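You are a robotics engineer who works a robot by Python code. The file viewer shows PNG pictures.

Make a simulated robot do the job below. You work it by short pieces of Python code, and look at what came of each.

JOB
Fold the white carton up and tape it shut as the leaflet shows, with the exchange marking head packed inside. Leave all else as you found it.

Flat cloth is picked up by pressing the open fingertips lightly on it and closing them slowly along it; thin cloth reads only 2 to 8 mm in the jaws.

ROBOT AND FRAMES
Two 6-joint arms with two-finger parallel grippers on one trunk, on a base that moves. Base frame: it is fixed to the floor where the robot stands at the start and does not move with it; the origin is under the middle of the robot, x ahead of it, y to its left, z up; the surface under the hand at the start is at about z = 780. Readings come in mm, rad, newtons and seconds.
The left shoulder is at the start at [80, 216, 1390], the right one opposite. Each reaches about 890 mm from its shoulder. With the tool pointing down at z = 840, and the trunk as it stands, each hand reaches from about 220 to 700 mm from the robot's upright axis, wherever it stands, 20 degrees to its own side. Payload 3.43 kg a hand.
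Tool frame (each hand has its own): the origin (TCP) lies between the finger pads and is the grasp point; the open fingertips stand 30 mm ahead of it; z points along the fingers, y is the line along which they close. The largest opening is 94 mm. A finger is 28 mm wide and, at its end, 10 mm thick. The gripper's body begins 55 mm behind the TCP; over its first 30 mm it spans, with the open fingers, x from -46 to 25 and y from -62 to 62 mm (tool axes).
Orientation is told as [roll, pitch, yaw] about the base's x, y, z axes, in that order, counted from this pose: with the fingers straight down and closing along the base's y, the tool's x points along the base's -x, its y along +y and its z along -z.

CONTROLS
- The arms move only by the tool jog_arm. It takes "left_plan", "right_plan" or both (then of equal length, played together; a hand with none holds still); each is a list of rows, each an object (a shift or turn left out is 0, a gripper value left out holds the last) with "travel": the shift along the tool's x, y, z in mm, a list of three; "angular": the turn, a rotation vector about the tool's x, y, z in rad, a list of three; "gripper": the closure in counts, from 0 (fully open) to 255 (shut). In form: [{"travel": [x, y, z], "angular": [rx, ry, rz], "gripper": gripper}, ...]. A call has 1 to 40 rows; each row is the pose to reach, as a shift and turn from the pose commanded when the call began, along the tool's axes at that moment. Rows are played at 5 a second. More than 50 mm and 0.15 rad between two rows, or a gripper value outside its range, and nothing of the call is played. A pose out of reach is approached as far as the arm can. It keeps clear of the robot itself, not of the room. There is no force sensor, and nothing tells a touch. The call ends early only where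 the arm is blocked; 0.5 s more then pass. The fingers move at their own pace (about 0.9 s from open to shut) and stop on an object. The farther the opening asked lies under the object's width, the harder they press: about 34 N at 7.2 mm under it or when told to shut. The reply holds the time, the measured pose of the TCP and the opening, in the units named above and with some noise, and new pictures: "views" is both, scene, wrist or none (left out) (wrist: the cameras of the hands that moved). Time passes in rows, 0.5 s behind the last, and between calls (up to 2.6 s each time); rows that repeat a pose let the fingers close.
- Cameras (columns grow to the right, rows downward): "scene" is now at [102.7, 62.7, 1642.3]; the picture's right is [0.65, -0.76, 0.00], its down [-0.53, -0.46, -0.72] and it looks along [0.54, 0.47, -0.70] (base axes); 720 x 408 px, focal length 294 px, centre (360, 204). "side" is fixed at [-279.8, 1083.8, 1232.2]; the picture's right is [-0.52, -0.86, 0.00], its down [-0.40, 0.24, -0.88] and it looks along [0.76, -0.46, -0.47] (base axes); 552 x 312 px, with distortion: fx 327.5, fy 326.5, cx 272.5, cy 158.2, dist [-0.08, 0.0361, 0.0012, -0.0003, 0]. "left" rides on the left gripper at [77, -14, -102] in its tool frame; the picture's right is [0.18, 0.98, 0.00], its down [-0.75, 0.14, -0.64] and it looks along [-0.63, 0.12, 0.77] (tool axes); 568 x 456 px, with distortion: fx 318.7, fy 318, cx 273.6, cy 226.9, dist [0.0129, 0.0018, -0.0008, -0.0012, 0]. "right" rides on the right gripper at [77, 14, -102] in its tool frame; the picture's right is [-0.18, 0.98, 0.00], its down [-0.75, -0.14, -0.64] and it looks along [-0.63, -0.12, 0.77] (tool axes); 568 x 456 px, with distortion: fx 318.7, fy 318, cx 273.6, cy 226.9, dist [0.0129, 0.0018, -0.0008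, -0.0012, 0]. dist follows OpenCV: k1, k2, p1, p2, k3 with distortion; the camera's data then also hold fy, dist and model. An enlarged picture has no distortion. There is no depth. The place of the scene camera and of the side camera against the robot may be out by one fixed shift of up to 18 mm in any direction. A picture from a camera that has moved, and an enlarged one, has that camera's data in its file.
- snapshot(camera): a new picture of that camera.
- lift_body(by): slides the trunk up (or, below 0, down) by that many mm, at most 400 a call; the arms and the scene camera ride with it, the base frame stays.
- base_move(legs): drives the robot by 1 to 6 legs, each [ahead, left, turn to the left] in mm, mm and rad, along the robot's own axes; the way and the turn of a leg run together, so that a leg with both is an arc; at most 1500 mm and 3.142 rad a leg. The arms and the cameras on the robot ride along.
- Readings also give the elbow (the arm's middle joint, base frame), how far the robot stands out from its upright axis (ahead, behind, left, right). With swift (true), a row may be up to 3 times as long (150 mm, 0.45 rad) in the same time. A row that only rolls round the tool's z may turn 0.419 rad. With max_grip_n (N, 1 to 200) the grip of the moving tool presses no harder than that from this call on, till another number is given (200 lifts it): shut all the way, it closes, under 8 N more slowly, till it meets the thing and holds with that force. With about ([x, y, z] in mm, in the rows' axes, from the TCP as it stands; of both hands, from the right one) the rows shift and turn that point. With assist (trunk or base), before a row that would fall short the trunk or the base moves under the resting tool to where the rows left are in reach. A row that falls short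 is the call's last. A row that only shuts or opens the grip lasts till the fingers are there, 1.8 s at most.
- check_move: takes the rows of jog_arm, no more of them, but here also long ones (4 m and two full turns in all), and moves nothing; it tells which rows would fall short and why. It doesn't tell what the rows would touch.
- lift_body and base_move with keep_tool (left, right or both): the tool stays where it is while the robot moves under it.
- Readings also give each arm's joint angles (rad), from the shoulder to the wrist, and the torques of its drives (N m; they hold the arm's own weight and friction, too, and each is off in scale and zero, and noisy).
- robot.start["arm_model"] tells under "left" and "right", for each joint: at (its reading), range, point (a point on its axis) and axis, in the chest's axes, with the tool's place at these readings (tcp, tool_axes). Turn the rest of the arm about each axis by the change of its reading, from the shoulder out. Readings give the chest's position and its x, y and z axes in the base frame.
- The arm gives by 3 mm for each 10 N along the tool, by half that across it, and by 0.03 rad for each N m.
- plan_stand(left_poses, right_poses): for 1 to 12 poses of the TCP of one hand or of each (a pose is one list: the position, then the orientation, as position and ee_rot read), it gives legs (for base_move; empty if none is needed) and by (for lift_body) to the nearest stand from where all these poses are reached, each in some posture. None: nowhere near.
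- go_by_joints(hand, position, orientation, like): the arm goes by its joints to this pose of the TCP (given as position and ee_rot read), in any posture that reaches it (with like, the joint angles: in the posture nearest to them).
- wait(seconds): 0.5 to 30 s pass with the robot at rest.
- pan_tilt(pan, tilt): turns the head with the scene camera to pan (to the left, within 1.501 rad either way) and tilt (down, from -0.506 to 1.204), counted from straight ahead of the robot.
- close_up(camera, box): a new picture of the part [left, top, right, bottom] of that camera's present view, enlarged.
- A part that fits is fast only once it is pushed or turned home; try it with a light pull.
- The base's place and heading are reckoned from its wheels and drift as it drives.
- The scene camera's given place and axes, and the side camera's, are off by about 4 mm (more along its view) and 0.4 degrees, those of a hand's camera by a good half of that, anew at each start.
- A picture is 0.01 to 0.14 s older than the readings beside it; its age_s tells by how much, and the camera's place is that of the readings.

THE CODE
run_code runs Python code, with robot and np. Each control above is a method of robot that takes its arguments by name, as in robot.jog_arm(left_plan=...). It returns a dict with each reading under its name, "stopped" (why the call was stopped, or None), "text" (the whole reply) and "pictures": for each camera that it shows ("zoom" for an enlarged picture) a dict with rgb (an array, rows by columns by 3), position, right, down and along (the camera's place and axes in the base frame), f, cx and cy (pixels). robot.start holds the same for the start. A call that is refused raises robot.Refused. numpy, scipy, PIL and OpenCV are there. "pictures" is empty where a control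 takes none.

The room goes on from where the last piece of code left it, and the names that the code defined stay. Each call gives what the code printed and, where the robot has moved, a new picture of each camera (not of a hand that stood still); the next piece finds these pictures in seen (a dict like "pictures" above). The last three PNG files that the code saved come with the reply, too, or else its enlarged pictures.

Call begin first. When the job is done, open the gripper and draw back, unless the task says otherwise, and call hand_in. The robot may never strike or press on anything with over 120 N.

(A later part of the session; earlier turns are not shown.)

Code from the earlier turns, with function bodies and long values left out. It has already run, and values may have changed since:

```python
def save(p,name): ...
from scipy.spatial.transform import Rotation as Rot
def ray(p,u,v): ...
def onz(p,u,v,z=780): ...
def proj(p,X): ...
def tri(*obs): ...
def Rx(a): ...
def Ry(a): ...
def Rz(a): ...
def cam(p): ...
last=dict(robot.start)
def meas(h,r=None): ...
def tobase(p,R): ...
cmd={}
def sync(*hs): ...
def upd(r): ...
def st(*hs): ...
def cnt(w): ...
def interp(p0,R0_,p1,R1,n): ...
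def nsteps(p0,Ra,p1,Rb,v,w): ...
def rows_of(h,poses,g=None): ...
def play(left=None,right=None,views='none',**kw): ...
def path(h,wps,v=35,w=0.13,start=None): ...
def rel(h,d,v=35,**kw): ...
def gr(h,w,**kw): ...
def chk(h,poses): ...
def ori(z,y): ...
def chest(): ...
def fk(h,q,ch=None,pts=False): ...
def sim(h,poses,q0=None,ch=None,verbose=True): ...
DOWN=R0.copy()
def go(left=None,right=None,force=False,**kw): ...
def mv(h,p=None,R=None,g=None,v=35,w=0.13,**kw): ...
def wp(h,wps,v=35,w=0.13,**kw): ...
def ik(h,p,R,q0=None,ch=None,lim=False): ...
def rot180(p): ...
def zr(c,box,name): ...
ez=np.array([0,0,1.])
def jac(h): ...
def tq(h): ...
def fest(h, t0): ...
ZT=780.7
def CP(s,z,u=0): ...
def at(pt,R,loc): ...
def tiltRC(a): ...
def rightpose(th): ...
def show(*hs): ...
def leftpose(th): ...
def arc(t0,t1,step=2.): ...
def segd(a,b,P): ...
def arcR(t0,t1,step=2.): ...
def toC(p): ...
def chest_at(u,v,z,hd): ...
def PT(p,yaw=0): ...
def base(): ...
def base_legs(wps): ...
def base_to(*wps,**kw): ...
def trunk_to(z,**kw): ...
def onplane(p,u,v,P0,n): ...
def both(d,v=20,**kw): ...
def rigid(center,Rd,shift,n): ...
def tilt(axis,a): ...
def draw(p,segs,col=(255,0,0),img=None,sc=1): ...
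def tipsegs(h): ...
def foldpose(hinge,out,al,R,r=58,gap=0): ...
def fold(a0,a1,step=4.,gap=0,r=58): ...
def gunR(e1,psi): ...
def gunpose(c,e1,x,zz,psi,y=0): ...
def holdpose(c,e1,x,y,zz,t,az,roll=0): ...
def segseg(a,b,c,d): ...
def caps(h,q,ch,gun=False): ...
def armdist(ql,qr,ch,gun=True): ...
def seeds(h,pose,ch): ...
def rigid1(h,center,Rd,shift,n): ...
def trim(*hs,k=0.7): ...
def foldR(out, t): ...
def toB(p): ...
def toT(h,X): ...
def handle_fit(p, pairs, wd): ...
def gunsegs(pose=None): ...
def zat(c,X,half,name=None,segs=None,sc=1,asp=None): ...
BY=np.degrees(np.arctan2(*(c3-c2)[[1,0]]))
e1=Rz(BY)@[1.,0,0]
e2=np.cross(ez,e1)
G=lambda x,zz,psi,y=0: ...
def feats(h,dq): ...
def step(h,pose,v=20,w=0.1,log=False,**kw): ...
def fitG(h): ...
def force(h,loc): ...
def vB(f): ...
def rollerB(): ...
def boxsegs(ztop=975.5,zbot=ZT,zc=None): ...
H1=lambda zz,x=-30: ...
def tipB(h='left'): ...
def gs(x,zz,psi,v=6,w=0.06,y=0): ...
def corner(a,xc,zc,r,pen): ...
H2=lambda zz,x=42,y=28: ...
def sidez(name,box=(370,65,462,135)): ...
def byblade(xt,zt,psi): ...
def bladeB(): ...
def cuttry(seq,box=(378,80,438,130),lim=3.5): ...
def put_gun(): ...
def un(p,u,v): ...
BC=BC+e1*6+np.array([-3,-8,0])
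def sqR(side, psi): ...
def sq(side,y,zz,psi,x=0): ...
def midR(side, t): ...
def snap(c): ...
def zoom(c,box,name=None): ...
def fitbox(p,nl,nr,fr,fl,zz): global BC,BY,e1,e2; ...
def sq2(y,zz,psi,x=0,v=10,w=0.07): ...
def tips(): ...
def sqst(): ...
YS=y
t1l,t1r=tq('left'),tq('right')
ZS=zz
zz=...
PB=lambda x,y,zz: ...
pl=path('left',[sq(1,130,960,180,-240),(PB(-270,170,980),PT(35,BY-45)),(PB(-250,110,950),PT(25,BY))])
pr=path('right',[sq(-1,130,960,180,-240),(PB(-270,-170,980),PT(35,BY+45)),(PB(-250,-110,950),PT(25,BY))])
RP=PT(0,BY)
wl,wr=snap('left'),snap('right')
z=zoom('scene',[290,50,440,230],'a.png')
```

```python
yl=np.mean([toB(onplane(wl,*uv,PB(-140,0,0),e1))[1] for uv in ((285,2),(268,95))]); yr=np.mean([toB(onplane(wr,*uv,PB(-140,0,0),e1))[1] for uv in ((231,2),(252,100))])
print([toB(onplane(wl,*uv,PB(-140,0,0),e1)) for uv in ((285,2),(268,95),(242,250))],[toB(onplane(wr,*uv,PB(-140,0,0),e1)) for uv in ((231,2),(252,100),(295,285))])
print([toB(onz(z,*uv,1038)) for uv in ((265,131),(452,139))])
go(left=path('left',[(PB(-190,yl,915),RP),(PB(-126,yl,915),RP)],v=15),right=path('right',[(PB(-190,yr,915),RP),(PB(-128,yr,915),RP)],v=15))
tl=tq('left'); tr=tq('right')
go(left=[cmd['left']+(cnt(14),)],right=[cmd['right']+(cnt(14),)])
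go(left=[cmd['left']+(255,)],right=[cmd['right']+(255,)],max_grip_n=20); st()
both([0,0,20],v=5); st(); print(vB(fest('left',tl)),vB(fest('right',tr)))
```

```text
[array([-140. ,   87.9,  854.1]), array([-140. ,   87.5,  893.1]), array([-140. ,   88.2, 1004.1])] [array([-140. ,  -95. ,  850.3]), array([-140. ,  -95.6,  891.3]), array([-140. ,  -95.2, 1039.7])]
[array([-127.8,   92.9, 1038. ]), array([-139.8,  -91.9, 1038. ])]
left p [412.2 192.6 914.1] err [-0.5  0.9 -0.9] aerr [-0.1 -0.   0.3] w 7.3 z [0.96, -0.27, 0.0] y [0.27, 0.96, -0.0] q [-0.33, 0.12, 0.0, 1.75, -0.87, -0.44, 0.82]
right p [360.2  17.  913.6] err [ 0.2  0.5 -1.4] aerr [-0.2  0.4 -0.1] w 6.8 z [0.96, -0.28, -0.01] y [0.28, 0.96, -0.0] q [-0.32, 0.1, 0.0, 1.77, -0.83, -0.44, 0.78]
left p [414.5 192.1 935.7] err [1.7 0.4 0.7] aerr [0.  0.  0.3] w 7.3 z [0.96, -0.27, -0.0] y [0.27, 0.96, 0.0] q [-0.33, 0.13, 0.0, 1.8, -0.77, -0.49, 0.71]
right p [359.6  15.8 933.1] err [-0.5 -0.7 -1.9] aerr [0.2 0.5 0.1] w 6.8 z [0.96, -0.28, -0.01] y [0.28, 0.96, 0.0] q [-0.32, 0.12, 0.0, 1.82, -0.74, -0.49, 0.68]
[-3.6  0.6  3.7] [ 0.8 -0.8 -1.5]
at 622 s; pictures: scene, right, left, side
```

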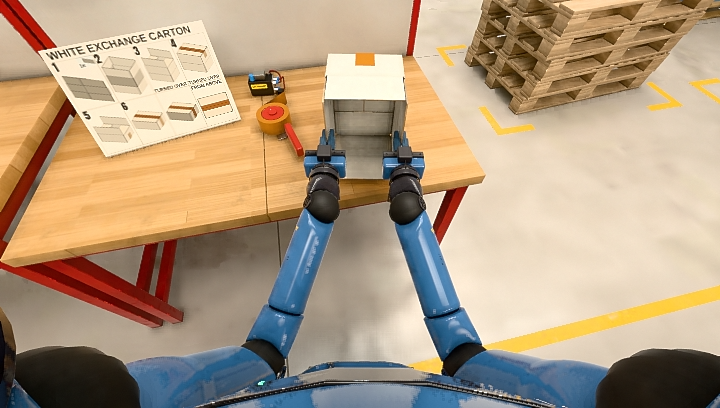

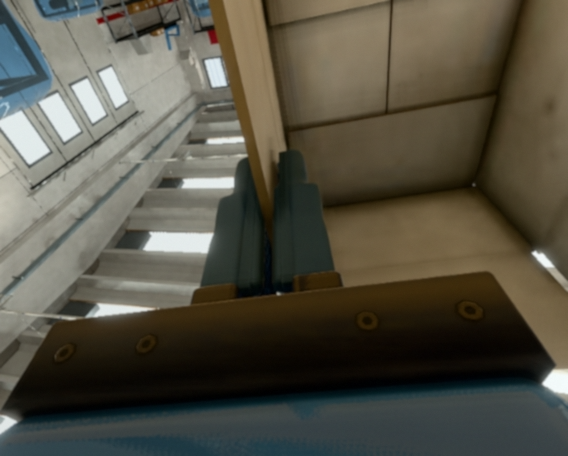

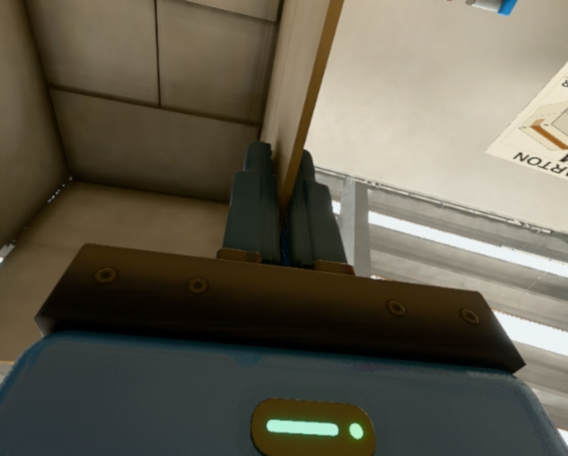

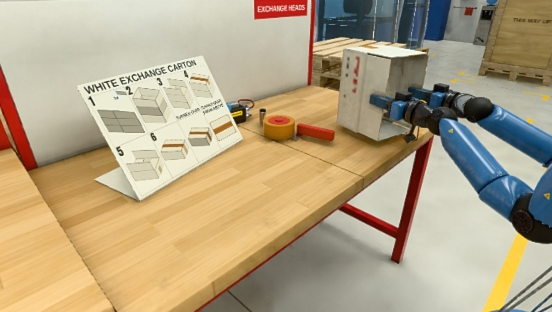

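```python
trunk_to(1460)
c=(cmd['left'][0]+cmd['right'][0])/2
Rd=Rot.from_rotvec(e2*np.radians(90)).as_matrix()
o=rigid(c,Rd,-e1*45+ez*(1015-c[2]),24)
sim('left',o['left']); sim('right',o['right'])
print(min(ps[0][2]+min((ps[1]@np.array([x,0,180]))[2] for x in (135,-130)) for ps in o['left']), o['left'][-1][1][:,2])
go(**o); st()
c=(cmd['left'][0]+cmd['right'][0])/2; b,h=base(); print(c,b,h)
tgt=b+np.array([512,70,0])-np.r_[c[:2],0]
base_to((tgt[0],tgt[1],h)); st()
```

```text
left sim: n 24 margin 0.18 at (23, 5) err 0.000 jump 0.08 elbow zmin 1103 q_end [-0.23, 0.59, 0.0, 1.24, -0.0, -1.82, 0.23]
right sim: n 24 margin 0.16 at (23, 5) err 0.000 jump 0.08 elbow zmin 1101 q_end [-0.22, 0.58, 0.0, 1.26, 0.0, -1.85, 0.23]
831.2827267543196 [-0.  0. -1.]
left p [ 369.5  204.4 1015.9] err [-0.6 -0.   2.6] aerr [-0.6 -0.2 -0.1] w 7.3 z [0.0, -0.01, -1.0] y [0.28, 0.96, -0.0] q [-0.23, 0.58, 0.0, 1.26, 0.0, -1.83, 0.23]
right p [ 317.9   28.3 1017.2] err [ 0.6 -0.2  0.5] aerr [ 0.  -0.5 -0.1] w 6.8 z [0.0, 0.0, -1.0] y [0.28, 0.96, 0.0] q [-0.22, 0.57, 0.0, 1.27, 0.0, -1.84, 0.23]
[ 343.7  116.5 1015. ] [-245.8  284.4    0. ] -15.699043586584558
base (array([-77.8, 242. ,   0. ]), np.float64(-15.870930925123805))
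left p [ 536.7  159.9 1014.8] err [0. 0. 0.] aerr [0. 0. 0.] w 7.3 z [0.0, -0.01, -1.0] y [0.28, 0.96, -0.01] q [-0.23, 0.58, 0.0, 1.26, 0.0, -1.83, 0.23]
right p [ 485.9  -17.1 1016.4] err [0. 0. 0.] aerr [0. 0. 0.] w 6.8 z [0.0, 0.0, -1.0] y [0.28, 0.96, 0.0] q [-0.22, 0.57, 0.0, 1.27, 0.0, -1.84, 0.23]
at 633 s; pictures: scene, right, left, side
```

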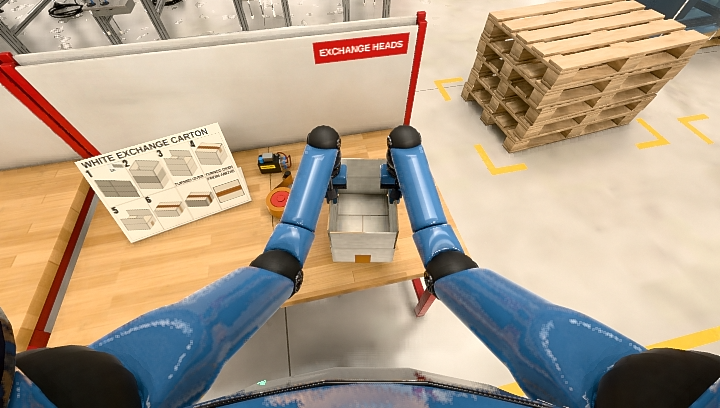

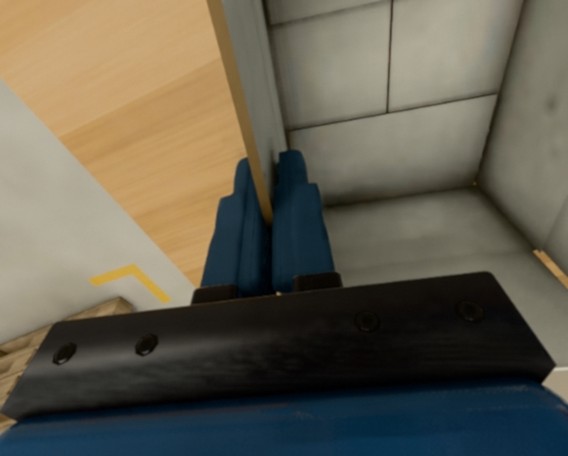

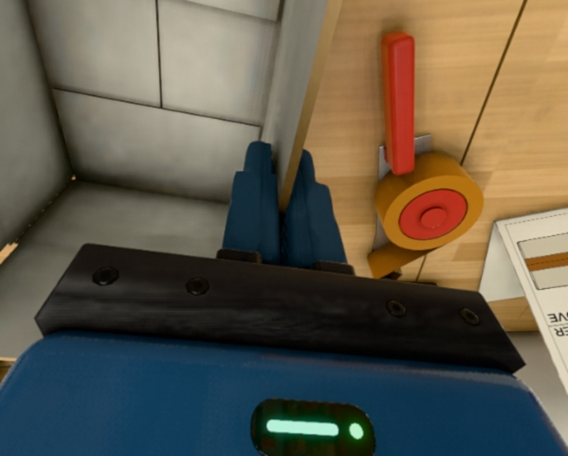

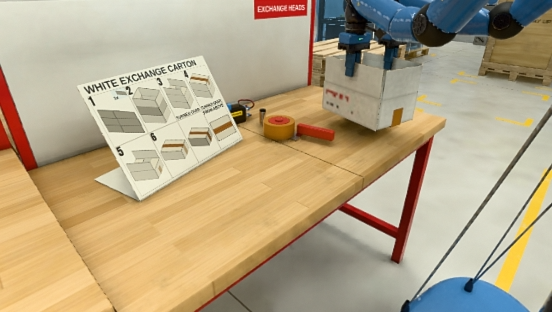

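```python
both([0,0,972-cmd['left'][0][2]],v=10); tl=tq('left'); tr=tq('right')
for i in range(14):
    both([0,0,-1.5]); fl,fr=fest('left',tl),fest('right',tr)
    print(meas('left')[0][2],meas('right')[0][2],fl[2].round(1),fr[2].round(1))
    if fl[2]+fr[2]<-4.5: break
both([0,0,1.5])
go(left=[cmd['left']+(cnt(40),)],right=[cmd['right']+(cnt(40),)],max_grip_n=200)
both([0,0,65],v=20); trim('left','right')
wl,wr=snap('left'),snap('right')
go(left=path('left',[(PB(-60,260,1070),PT(60,BY))]),right=path('right',[(PB(-60,-240,1070),PT(60,BY))]))
z=zoom('scene',[290,145,440,280],'a.png'); sidez('b.png',(305,40,445,150))
```

```text
972.7 972.9 -0.0 -1.5
970.1 971.7 -1.1 -1.3
967.7 971.2 -1.3 -0.7
965.8 970.3 -0.3 0.1
965.8 966.9 -1.7 -1.6
964.6 967.4 -0.9 -0.6
961.9 967.1 -2.0 0.3
961.4 964.0 -0.3 -1.4
959.0 961.8 -0.9 -0.9
958.6 962.5 -1.5 -1.8
959.1 959.7 -5.2 -2.6
at 647 s; pictures: scene, right, left, side, a.png, b.png
```

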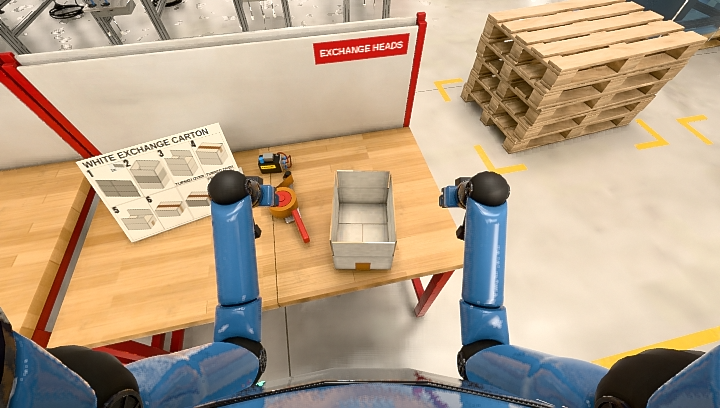

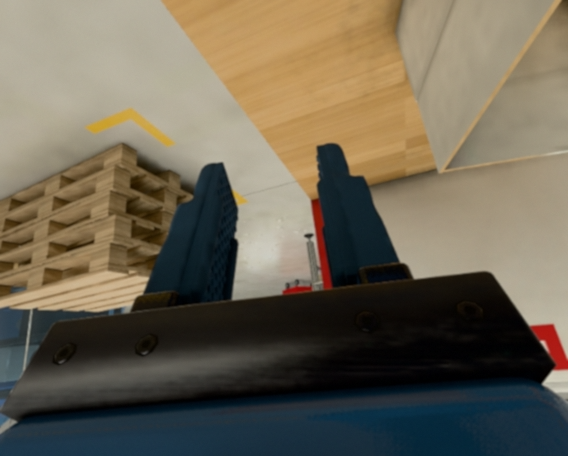

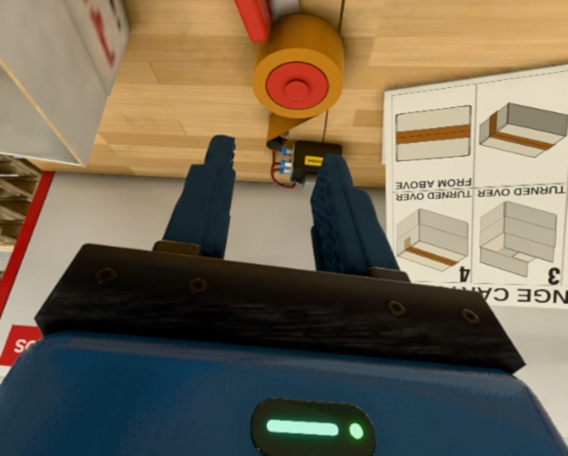

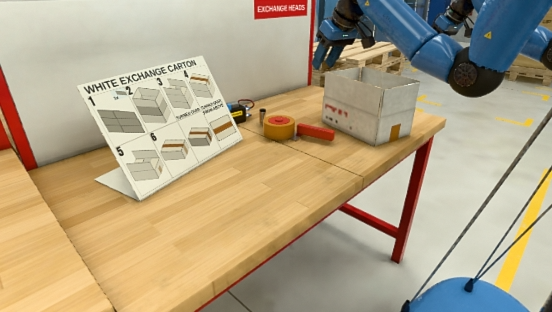

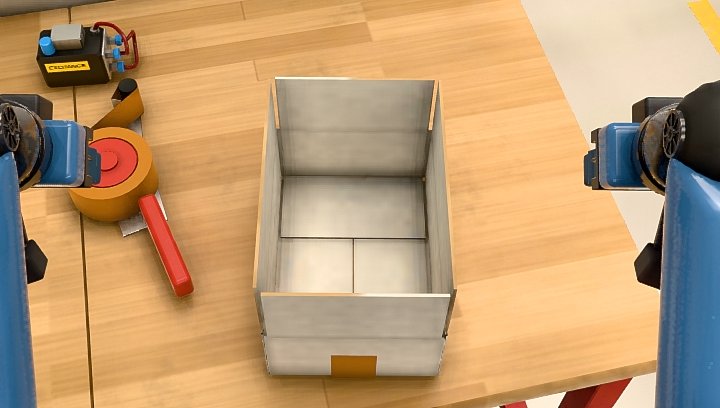

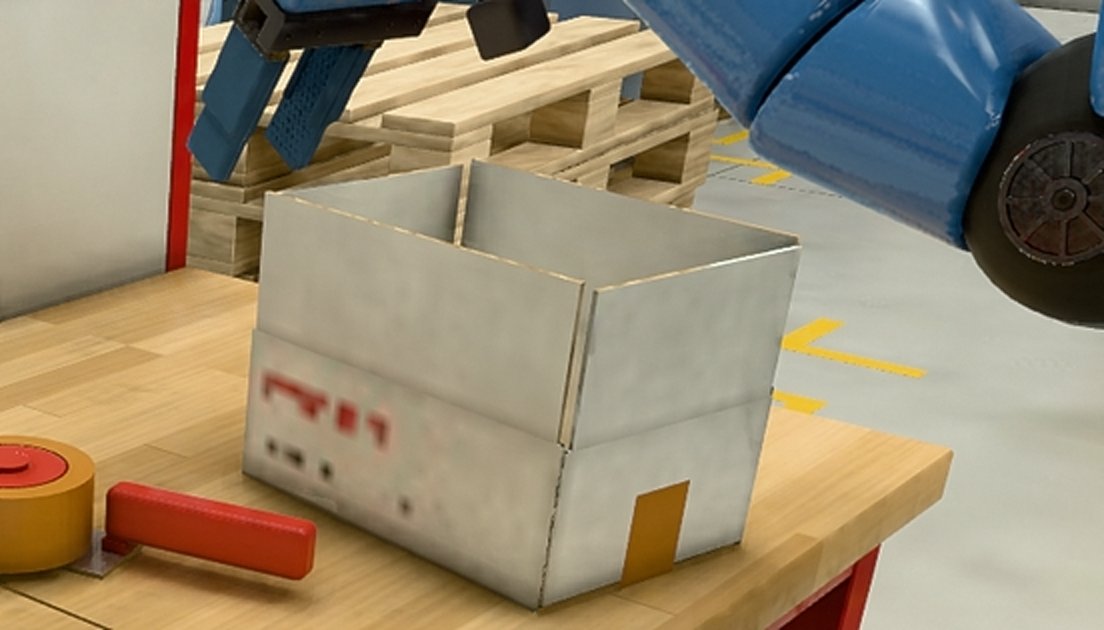

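```python
for uv,zz in (((263,293),968),((449,295),968),((434,79),968),((275,77),968),((261,335),882),((445,336),882)): print(onz(z,*uv,zz))
b,h=base()
go(left=path('left',[(b+Rz(h)@[360,380,1070],PT(55,h+30))]),right=path('right',[(b+Rz(h)@[470,-300,1070],PT(60,h))]))
base_to((-60,470,h),(-60,470,38),(10,470,38)); st()
```

```text
[410.7 192.4 968. ]
[361.9  28.1 968. ]
[617.4 -46.3 968. ]
[667.7 120.6 968. ]
[412.  200.7 882. ]
[360.7  24.  882. ]
base (array([ 13.5, 473.4,   0. ]), np.float64(39.018425848409066))
left p [  58.6  994.7 1067.9] err [0. 0. 0.] aerr [0. 0. 0.] w 40.2 z [0.22, 0.53, -0.82] y [-0.92, 0.38, 0.0] q [0.52, -0.32, 0.0, 2.44, 0.01, -1.52, -0.02]
right p [ 564.7  536.1 1069.5] err [0. 0. 0.] aerr [0. 0. 0.] w 40.0 z [0.39, 0.32, -0.87] y [-0.63, 0.78, 0.0] q [0.28, -0.05, 0.0, 2.24, 0.14, -1.68, -0.22]
at 654 s; pictures: scene, right, left, side
```

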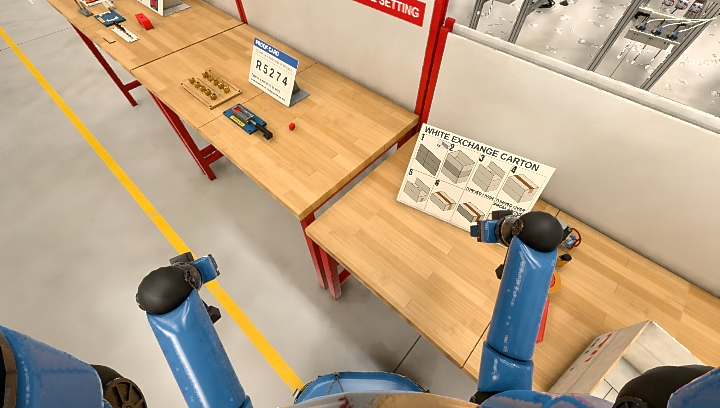

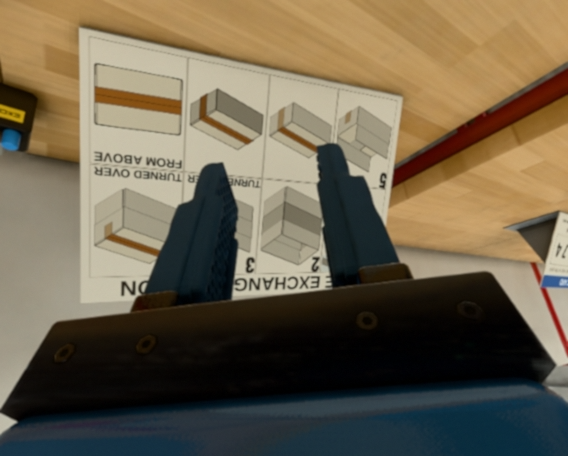

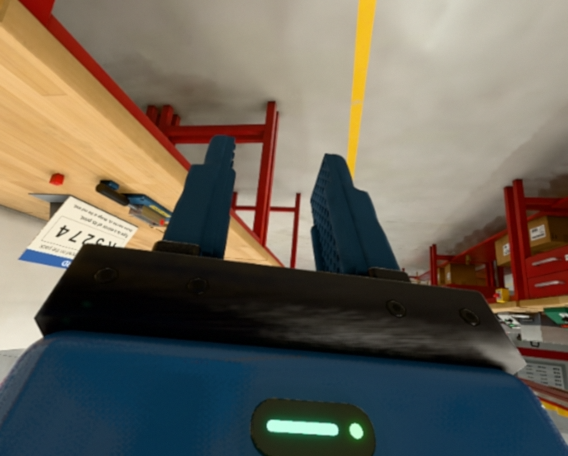

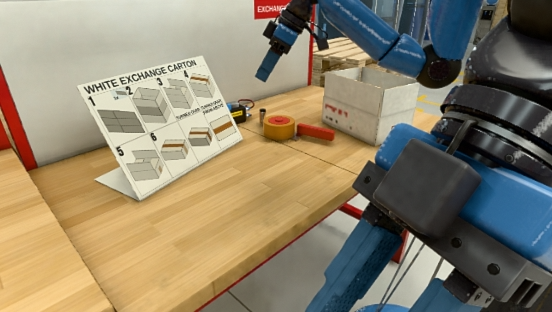

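```python
b,h=base()
mv('left',b+Rz(h)@[440,230,1110],PT(40,h))
upd(robot.pan_tilt(pan=-0.55,tilt=1.2))
s_=snap('scene'); z=zoom('scene',[180,250,460,408],'a.png')
print(last['stands out'])
```

```text
[497.0, 370.0, 352.0, 365.0]
at 657 s; pictures: scene, left, side, a.png
```

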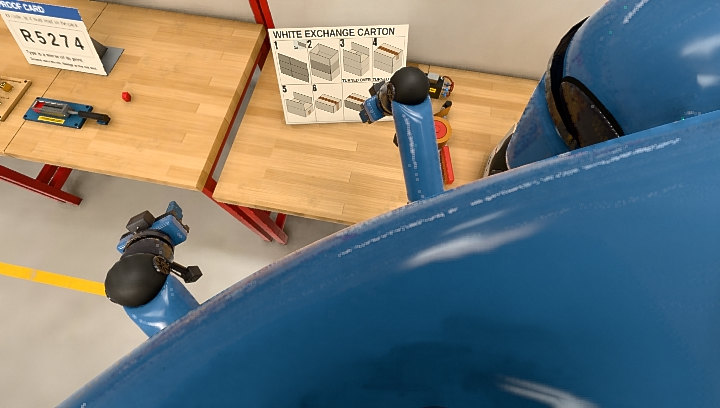

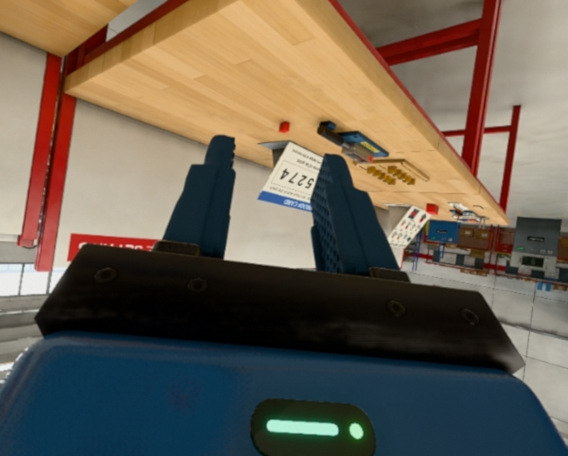

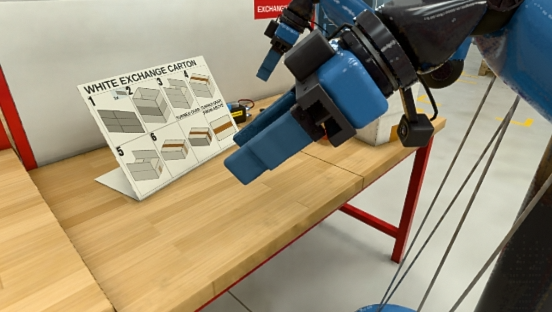

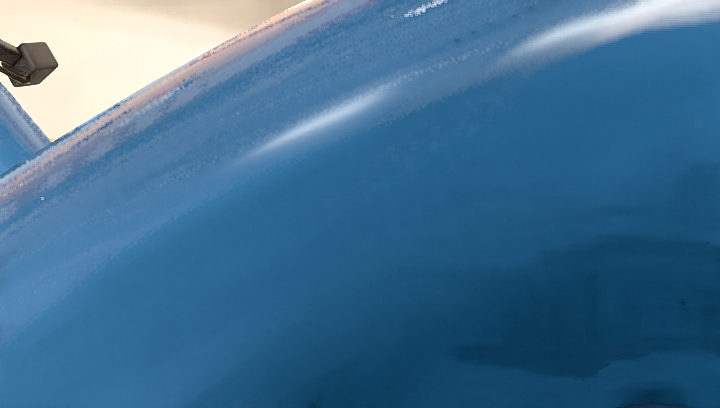

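```python
r=robot.pan_tilt(pan=0,tilt=0.95)
import inspect
names=['meas','cmd','sync','trim','st','upd','go','play','path','mv','wp','rel','both','gr','cnt','sim','chk','ik','fk','chest','chest_at','base','base_to','trunk_to','PT','tilt','snap','zoom','zat','sidez','save','draw','boxsegs','gunsegs','tipsegs','onz','onplane','tri','proj','fitbox','toB','vB','PB','tq','fest','step','fitG','force','foldpose','foldR','fold','gunR','gunpose','G','gs','rollerB','holdpose','tipB','armdist','rigid','rigid1']
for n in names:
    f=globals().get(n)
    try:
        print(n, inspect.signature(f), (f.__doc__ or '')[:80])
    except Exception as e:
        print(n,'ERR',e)
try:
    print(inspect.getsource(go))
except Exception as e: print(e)
```

```text
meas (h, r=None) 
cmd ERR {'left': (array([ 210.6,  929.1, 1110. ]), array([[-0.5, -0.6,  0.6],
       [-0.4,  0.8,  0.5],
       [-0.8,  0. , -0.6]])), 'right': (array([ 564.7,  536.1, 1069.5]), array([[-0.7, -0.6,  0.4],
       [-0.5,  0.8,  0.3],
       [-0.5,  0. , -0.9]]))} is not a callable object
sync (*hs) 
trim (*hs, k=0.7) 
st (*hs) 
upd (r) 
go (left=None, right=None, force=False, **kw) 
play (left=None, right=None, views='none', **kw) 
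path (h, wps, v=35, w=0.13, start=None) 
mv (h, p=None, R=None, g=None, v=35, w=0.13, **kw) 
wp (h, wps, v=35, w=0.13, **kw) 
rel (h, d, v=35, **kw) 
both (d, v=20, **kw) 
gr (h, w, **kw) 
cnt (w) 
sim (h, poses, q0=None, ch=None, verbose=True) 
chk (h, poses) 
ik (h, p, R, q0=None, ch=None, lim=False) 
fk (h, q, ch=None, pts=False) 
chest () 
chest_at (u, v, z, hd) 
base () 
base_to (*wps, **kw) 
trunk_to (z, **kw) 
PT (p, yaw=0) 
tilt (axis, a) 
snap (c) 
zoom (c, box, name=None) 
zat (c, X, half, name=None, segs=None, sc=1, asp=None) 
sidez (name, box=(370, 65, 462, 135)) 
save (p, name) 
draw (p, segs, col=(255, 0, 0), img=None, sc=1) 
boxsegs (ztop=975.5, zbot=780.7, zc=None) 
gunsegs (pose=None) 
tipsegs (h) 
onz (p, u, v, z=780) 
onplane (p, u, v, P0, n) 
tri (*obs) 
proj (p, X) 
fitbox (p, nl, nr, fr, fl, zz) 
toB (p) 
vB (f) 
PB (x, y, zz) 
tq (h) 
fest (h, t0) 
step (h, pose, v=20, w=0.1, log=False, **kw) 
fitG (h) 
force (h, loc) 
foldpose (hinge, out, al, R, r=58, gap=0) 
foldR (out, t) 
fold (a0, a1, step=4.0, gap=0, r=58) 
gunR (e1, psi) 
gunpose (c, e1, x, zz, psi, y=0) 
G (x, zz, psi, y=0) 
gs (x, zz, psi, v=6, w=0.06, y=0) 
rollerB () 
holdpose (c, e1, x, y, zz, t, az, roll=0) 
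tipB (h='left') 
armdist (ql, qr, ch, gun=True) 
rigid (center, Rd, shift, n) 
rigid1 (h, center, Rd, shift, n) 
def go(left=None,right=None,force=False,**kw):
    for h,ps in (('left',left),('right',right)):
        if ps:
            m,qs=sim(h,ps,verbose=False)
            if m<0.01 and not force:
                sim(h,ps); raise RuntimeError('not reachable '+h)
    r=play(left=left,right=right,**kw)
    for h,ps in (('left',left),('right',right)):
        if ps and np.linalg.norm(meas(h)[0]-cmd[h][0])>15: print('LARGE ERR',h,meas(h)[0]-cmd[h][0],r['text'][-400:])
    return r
at 658 s; pictures: scene, side
```

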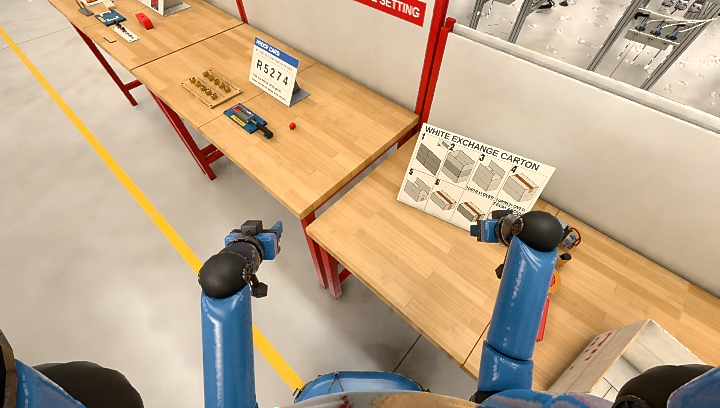

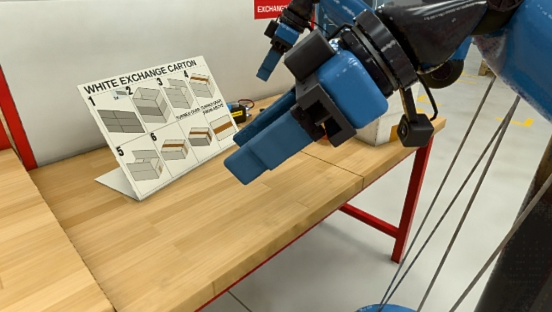

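```python
print([k for k in last.keys()])
st(); print(base(),chest())
```

```text
['stopped', 'text', 'time_s', 'left_position', 'left_ee_rot', 'left_width', 'left_joint angles', 'left_joint torques', 'left_elbow', 'right_position', 'right_ee_rot', 'right_width', 'right_joint angles', 'right_joint torques', 'right_elbow', 'trunk travel left (down, up)', 'robot x, y, heading', 'stands out', 'chest position', 'chest axes', 'head pan, tilt', 'pictures', 'arm_model', 'right hand out of reach, approached as far as the arm can', "right joints allow a turn about the tool's z of", "left joints allow a turn about the tool's z of", 'left hand out of reach, approached as far as the arm can']
left p [ 208.9  929.  1112.6] err [-1.7 -0.1  2.6] aerr [-0.1 -0.3  0.1] w 40.2 z [0.6, 0.48, -0.64] y [-0.63, 0.78, -0.0] q [0.07, -0.32, 0.0, 2.47, 0.06, -1.27, -0.06]
right p [ 563.9  536.8 1068.9] err [-0.7  0.7 -0.6] aerr [-0. -0. -0.] w 40.0 z [0.39, 0.32, -0.87] y [-0.63, 0.78, 0.0] q [0.28, -0.05, 0.0, 2.24, 0.14, -1.68, -0.22]
(array([ 13. , 473.3,   0. ]), np.float64(39.018425848409066)) (array([  10.5,  470.1, 1457.5]), array([[ 0.8, -0.6,  0. ],
       [ 0.6,  0.8,  0. ],
       [-0. ,  0. ,  1. ]]))
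at 658 s; pictures: none, as the robot has not moved
```

```python
HC=np.array([909.,354,0]); RH=Rz(81)@DOWN
print(RH.round(2))
for u,v,zc,hd in ((70,470,1230,39),(60,470,1200,39),(46,470,1200,39),(70,500,1200,45),(70,480,1180,45),(70,470,1260,39)):
    ch=chest_at(u,v,zc,hd)
    print(u,v,zc,hd)
    for z in (848,900,950):
        q,e,mar=ik('right',HC+ez*z,RH,None,ch); print('  ',z,np.round(q,2),round(e,3),mar.min().round(2), fk('right',q,ch,True)[2][2].round(0))
print(last['stands out'],last['trunk travel left (down, up)'])
```

```text
[[-0.2 -1.   0. ]
 [-1.   0.2  0. ]
 [ 0.   0.  -1. ]]
70 470 1230 39
   848 [ 0.7  1.   0.   0.7 -0.  -1.7 -1.4] 0.0 0.34 [ 589.  353. 1059.]
   900 [ 0.7  1.   0.   0.8 -0.  -1.8 -1.4] 0.0 0.19 [ 592.  353. 1064.]
   950 [ 0.7  1.   0.   0.9 -0.  -1.9 -1.4] 0.0 0.08 [ 599.  353. 1078.]
60 470 1200 39
   848 [ 0.7  1.   0.   0.7 -0.  -1.7 -1.4] 0.0 0.31 [ 589.  353. 1049.]
   900 [ 0.7  1.1  0.   0.8 -0.  -1.8 -1.4] 0.0 0.17 [ 593.  353. 1057.]
   950 [ 0.7  1.1  0.   0.8 -0.  -1.9 -1.4] 0.0 0.07 [ 600.  353. 1074.]
46 470 1200 39
   848 [ 0.7  1.2  0.   0.4 -0.  -1.6 -1.4] 0.0 0.36 [ 592.  353. 1093.]
   900 [ 0.7  1.1  0.   0.6 -0.  -1.7 -1.4] 0.0 0.26 [ 590.  353. 1087.]
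   950 [ 0.7  1.2  0.   0.7 -0.  -1.9 -1.4] 0.0 0.15 [ 594.  353. 1100.]
70 500 1200 45
   848 [ 0.9  0.9  0.   0.9 -0.  -1.8 -1.5] 0.0 0.2 [ 592.  379. 1016.]
   900 [ 0.9  1.   0.   0.9 -0.  -1.9 -1.5] 0.0 0.08 [ 600.  378. 1029.]
   950 [ 0.9  1.   0.   1.  -0.  -2.  -1.5] 0.0 -0.02 [ 609.  378. 1048.]
70 480 1180 45
   848 [ 0.8  0.9  0.   0.9 -0.  -1.9 -1.5] 0.0 0.15 [594. 369. 999.]
   900 [ 0.8  1.   0.   1.  -0.  -2.  -1.5] 0.0 0.03 [ 603.  368. 1014.]
   950 [ 0.8  1.1  0.   1.  -0.  -2.1 -1.5] 0.0 -0.06 [ 613.  368. 1035.]
70 470 1260 39
   848 [ 0.7  1.   0.   0.6 -0.  -1.6 -1.4] 0.0 0.45 [ 592.  353. 1094.]
   900 [ 0.7  1.   0.   0.8 -0.  -1.7 -1.4] 0.0 0.27 [ 590.  353. 1090.]
   950 [ 0.7  1.   0.   0.8 -0.  -1.9 -1.4] 0.0 0.14 [ 594.  353. 1099.]
[497.0, 370.0, 352.0, 365.0] [-789.0, 51.0]
at 658 s; pictures: none, as the robot has not moved
```

```python
sync()
pr=path('right',[((700,400,1100),RH)],v=35,w=0.12)
pl=path('left',[(cmd['left'][0]+[0,-20,70],None)],v=35)
sim('right',pr); sim('left',pl)
go(left=pl,right=pr); st()
```

```text
right sim: n 8 margin -0.15 at (7, 5) err 0.000 jump 0.14 elbow zmin 1096 q_end [0.59, 0.51, 0.0, 1.65, -0.0, -2.16, -1.32]
left sim: n 3 margin -0.08 at (2, 3) err 0.000 jump 0.10 elbow zmin 1096 q_end [-0.0, -0.21, 0.0, 2.65, 0.0, -1.56, 0.0]
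left sim: n 3 margin -0.08 at (2, 3) err 0.000 jump 0.10 elbow zmin 1096 q_end [-0.0, -0.21, 0.0, 2.65, 0.0, -1.56, 0.0]
Traceback (most recent call last):
  File "code123", line 5, in <module>
    go(left=pl,right=pr); st()
    ~~^^^^^^^^^^^^^^^^^^
  File "code8", line 9, in go
    sim(h,ps); raise RuntimeError('not reachable '+h)
               ^^^^^^^^^^^^^^^^^^^^^^^^^^^^^^^^^^^^^^
RuntimeError: not reachable left
at 658 s; pictures: none, as the robot has not moved
```

```python
pr=path('right',[((690,400,1010),RH)],v=35,w=0.12)
m,_=sim('right',pr)
for zc in (1400,1330,1260):
    for u in (13,70): 
        q,e,mar=ik('right',np.array([690,400,1010]),RH,None,chest_at(u,470,zc,39)); print(zc,u,q.round(2),mar.min().round(2))
for p in ((800,380,970),(850,370,960),(880,354,950)):
    for zc in (1330,1300,1260):
        q,e,mar=ik('right',np.array(p),RH,None,chest_at(70,470,zc,39)); print(p,zc,q.round(2),round(e,3),mar.min().round(2))
```

```text
right sim: n 8 margin 0.07 at (6, 5) err 0.000 jump 0.14 elbow zmin 1095 q_end [0.59, 0.39, 0.0, 1.54, -0.0, -1.93, -1.32]
1400 13 [ 0.6  0.4  0.   1.6 -0.  -2.1 -1.3] -0.09
1400 70 [ 0.6  0.3  0.   1.9 -0.  -2.2 -1.3] -0.17
1330 13 [ 0.6  0.5  0.   1.7 -0.  -2.3 -1.3] -0.27
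1330 70 [ 0.6  0.4  0.   2.  -0.  -2.4 -1.3] -0.37
1260 13 [ 0.6  0.7  0.   1.8 -0.  -2.5 -1.3] -0.44
1260 70 [ 0.6  0.6  0.   2.  -0.  -2.6 -1.3] -0.55
(800, 380, 970) 1330 [ 0.6  0.6  0.   1.5 -0.  -2.1 -1.4] 0.0 -0.07
(800, 380, 970) 1300 [ 0.6  0.6  0.   1.5 -0.  -2.1 -1.4] 0.0 -0.14
(800, 380, 970) 1260 [ 0.6  0.7  0.   1.5 -0.  -2.2 -1.4] 0.0 -0.24
(850, 370, 960) 1330 [ 0.7  0.7  0.   1.2 -0.  -1.9 -1.4] 0.0 0.08
(850, 370, 960) 1300 [ 0.7  0.8  0.   1.2 -0.  -2.  -1.4] 0.0 0.0
(850, 370, 960) 1260 [ 0.7  0.8  0.   1.3 -0.  -2.1 -1.4] 0.0 -0.09
(880, 354, 950) 1330 [ 0.7  0.8  0.   1.  -0.  -1.8 -1.4] 0.0 0.2
(880, 354, 950) 1300 [ 0.7  0.9  0.   1.  -0.  -1.9 -1.4] 0.0 0.12
(880, 354, 950) 1260 [ 0.7  0.9  0.   1.1 -0.  -2.  -1.4] 0.0 0.03
at 658 s; pictures: none, as the robot has not moved
```

```python
mv('right',(690,390,1000),RH,g=cnt(90),v=35,w=0.12)
base_to((70,470,39)); st('right')
r=mv('right',(800,365,1000),RH,v=30); st('right')
p=snap('right'); save(p['rgb'],'a.png')
```

```text
base (array([ 70.6, 467.1,   0. ]), np.float64(39.47679208451372))
right p [751.3 384.7 997.3] err [0. 0. 0.] aerr [0. 0. 0.] w 89.9 z [-0.0, -0.0, -1.0] y [-0.99, 0.16, 0.0] q [0.61, 0.39, 0.0, 1.52, 0.0, -1.9, -1.34]
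right p [ 797.7  366.7 1001.4] err [-2.3  1.7  1.4] aerr [-0.1 -0.1 -0.2] w 89.9 z [0.0, -0.0, -1.0] y [-0.99, 0.16, -0.0] q [0.65, 0.52, 0.0, 1.3, 0.0, -1.83, -1.38]
at 665 s; pictures: scene, right, left, side, a.png
```

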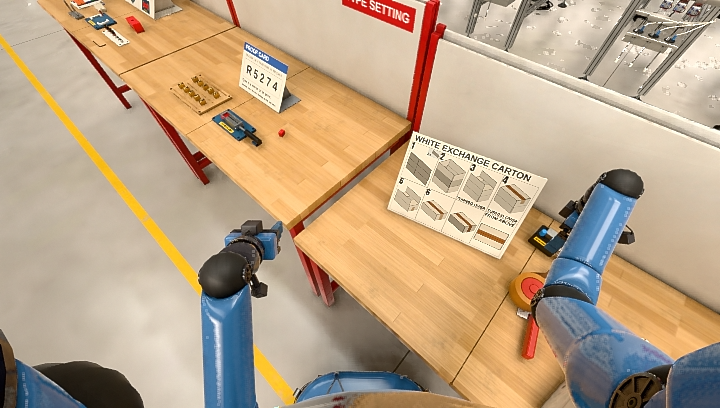

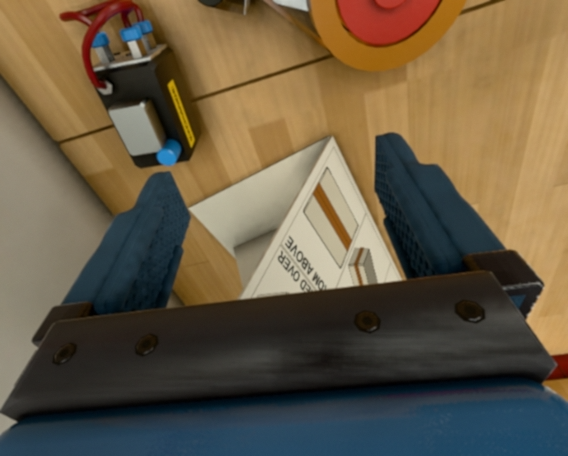

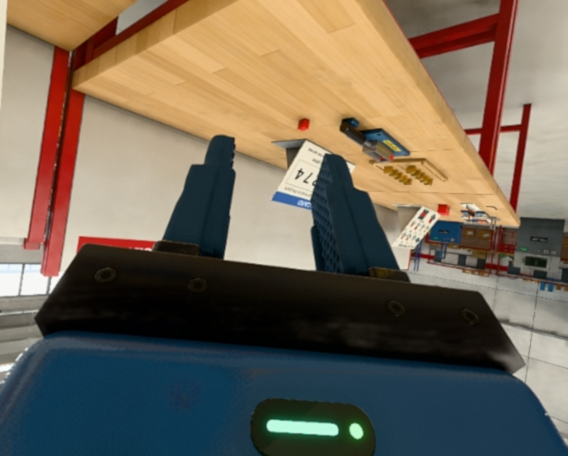

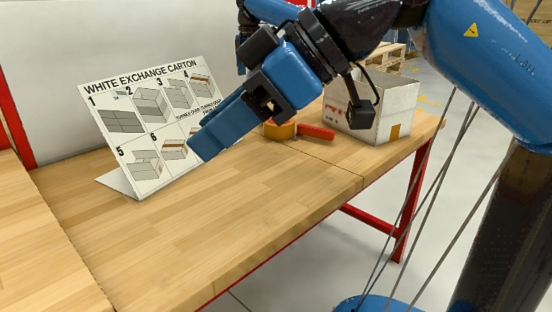

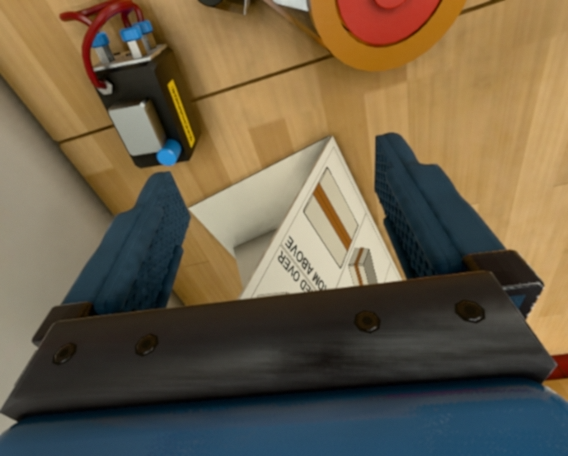

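```python
pa=zoom('right',[40,0,240,180]); save(pa['rgb'],'a.png')
print('wall',onz(p,60,143,ZT),onz(p,5,60,ZT),onz(p,180,300,ZT),'leaflet corner',onz(p,331,137,ZT),onz(p,190,208,ZT))
mv('right',(880,335,960),RH,v=20); st('right')
pb0=snap('right'); pb=zat('right',[909,345,835],120,'b.png')
```

```text
wall [1041.8  359.3  780.7] [1028.1  278.5  780.7] [1061.8  645.2  780.7] leaflet corner [763.2 450.2 780.7] [953.  483.6 780.7]
right p [878.1 335.3 963.2] err [-1.9  0.3  3.2] aerr [-0.1 -0.1 -0.2] w 89.9 z [0.0, -0.0, -1.0] y [-0.99, 0.16, -0.0] q [0.71, 0.88, 0.0, 0.53, 0.0, -1.41, -1.44]
at 666 s; pictures: scene, right, side, a.png, b.png
```

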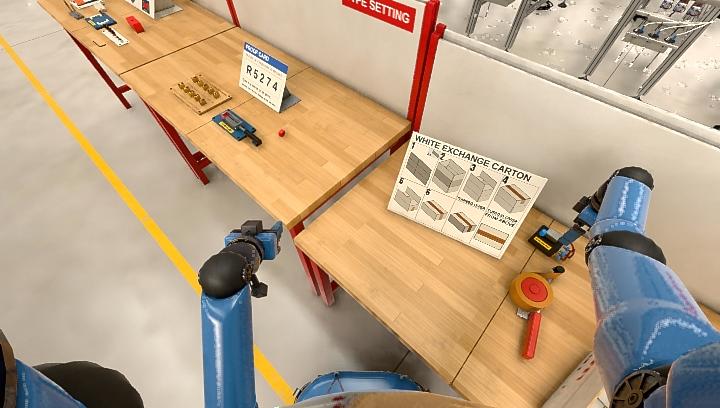

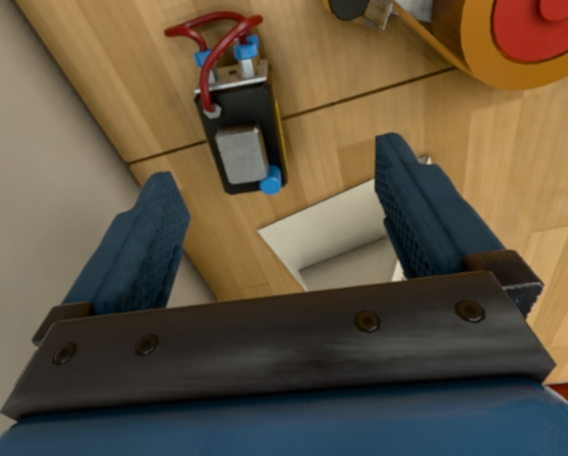

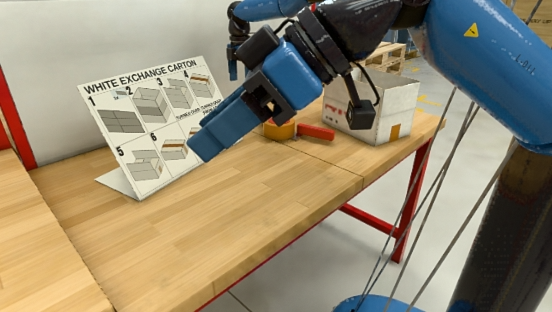

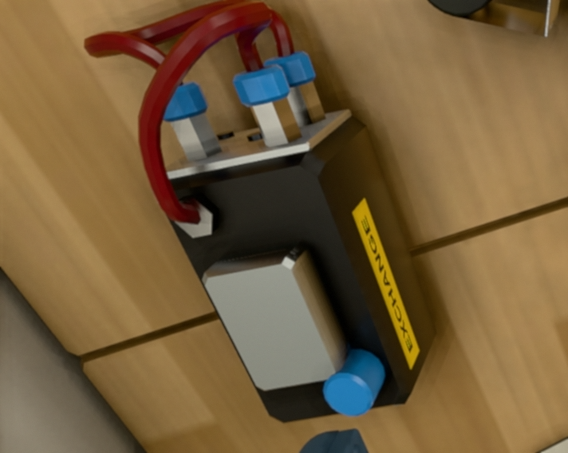

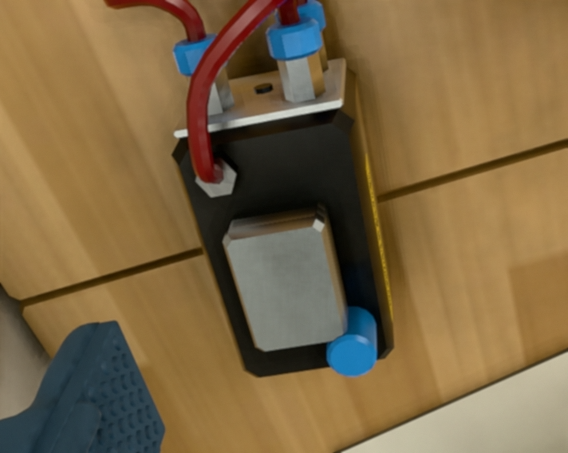

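```python
pts={'plateL':((170,176),(175,133)),'plateR':((309,149),(342,102)),'knob':((350,395),(352,357)),'cover':((288,261),(319,224)),'bodyFL':((282,421),(256,377)),'coverFL':((262,389),(262,350)),'bodyNR_top':((319,180),(348,133)),'plateRbot':((350,112),(346,61)),'hex':((195,222),(216,181))}
for k,(a,b) in pts.items(): print(k,*tri((pa,*a),(pb,*b)))
def hsegs(c,yaw,L=85,Wd=58,zt=843):
    a=Rz(yaw)@[1.,0,0]; b=np.cross(ez,a); S=[]
    T=lambda x,y,z: np.array([c[0],c[1],0])+a*x+b*y+ez*z
    for z in (zt,ZT):
        cc=[T(x*Wd/2,y*L/2,z) for x,y in((1,1),(1,-1),(-1,-1),(-1,1))]; S+=[(cc[i],cc[(i+1)%4]) for i in range(4)]
    S+=[(T(x*Wd/2,y*L/2,zt),T(x*Wd/2,y*L/2,ZT)) for x in(1,-1) for y in (1,-1)]
    return S
save(draw(pa,hsegs((909,354),-9),(0,255,0)),'a.png'); save(draw(pb,hsegs((909,354),-9),(0,255,0)),'b.png')
```

```text
plateL [931.1 309.  826.2] [0.1, 0.1]
plateR [878.4 315.2 840.2] [0.7, 0.7]
knob [899.6 382.5 861.6] [0.1, 0.1]
cover [893.3 337.8 861.4] [0.2, 0.2]
bodyFL [939.6 390.8 841.6] [0.0, 0.0]
coverFL [926.  370.7 861.3] [0.3, 0.3]
bodyNR_top [879.6 323.3 842. ] [0.9, 0.9]
plateRbot [877.7 314.6 793.8] [0.2, 0.2]
hex [919.  320.4 849.4] [0.3, 0.3]
at 666 s; pictures: a.png, b.png
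```

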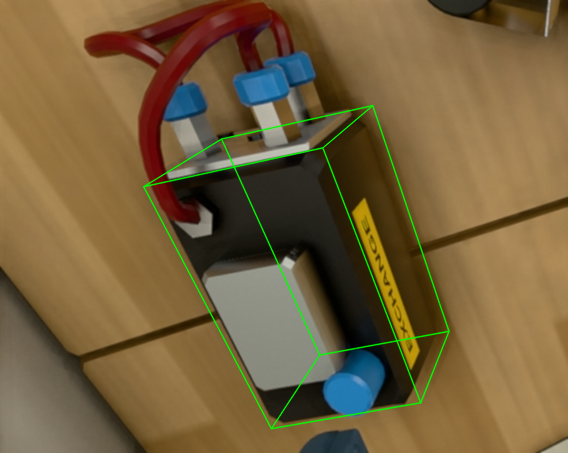

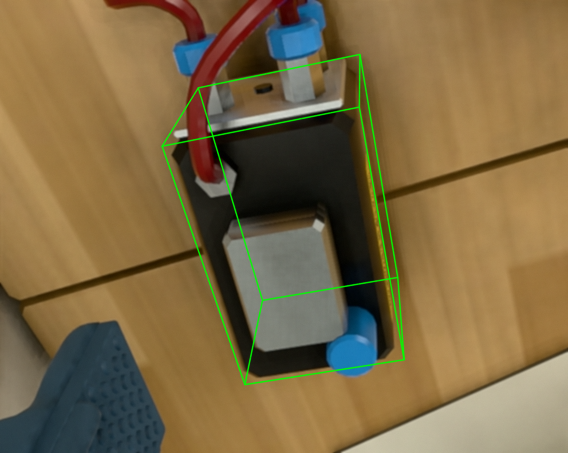

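```python
HC=np.array([909.,352,0])
mv('right',(870,345,945),RH,v=15)
trunk_to(1310,keep_tool='right'); st()
mv('right',HC+ez*920,RH,v=15); st('right')
trunk_to(1262,keep_tool='right'); st()
mv('right',HC+ez*900,RH,v=10); st('right')
pb=snap('right'); save(draw(pb,hsegs((909.5,353.5),-9)+tipsegs('right'),(0,255,0),sc=2),'b.png')
```

```text
left p [268.  925.7 963.8] err [0. 0. 0.] aerr [0. 0. 0.] w 40.2 z [0.6, 0.48, -0.64] y [-0.63, 0.78, -0.0] q [0.07, -0.32, 0.0, 2.47, 0.06, -1.27, -0.06]
right p [866.1 344.7 949.5] err [0. 0. 0.] aerr [0. 0. 0.] w 89.9 z [0.0, -0.0, -1.0] y [-0.99, 0.16, -0.0] q [0.69, 0.81, 0.0, 1.09, 0.0, -1.9, -1.42]
right p [910.5 354.4 918. ] err [ 1.5  2.4 -2. ] aerr [-0.1  0.  -0.2] w 89.9 z [-0.0, -0.0, -1.0] y [-0.99, 0.16, 0.0] q [0.68, 1.0, 0.0, 0.63, 0.0, -1.62, -1.41]
left p [268.4 925.3 917.5] err [0. 0. 0.] aerr [0. 0. 0.] w 40.2 z [0.6, 0.48, -0.64] y [-0.63, 0.78, -0.0] q [0.07, -0.32, 0.0, 2.46, 0.06, -1.26, -0.06]
right p [910.1 353.2 920.4] err [0. 0. 0.] aerr [0. 0. 0.] w 89.9 z [0.0, -0.0, -1.0] y [-0.99, 0.16, -0.0] q [0.68, 1.0, 0.0, 0.77, 0.0, -1.76, -1.41]
right p [909.6 353.  898.9] err [ 0.6  1.  -1.1] aerr [ 0.  -0.1  0.4] w 89.9 z [0.0, 0.0, -1.0] y [-0.99, 0.15, -0.0] q [0.68, 0.99, 0.0, 0.72, 0.0, -1.71, -1.42]
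at 674 s; pictures: scene, right, left, side, b.png
```

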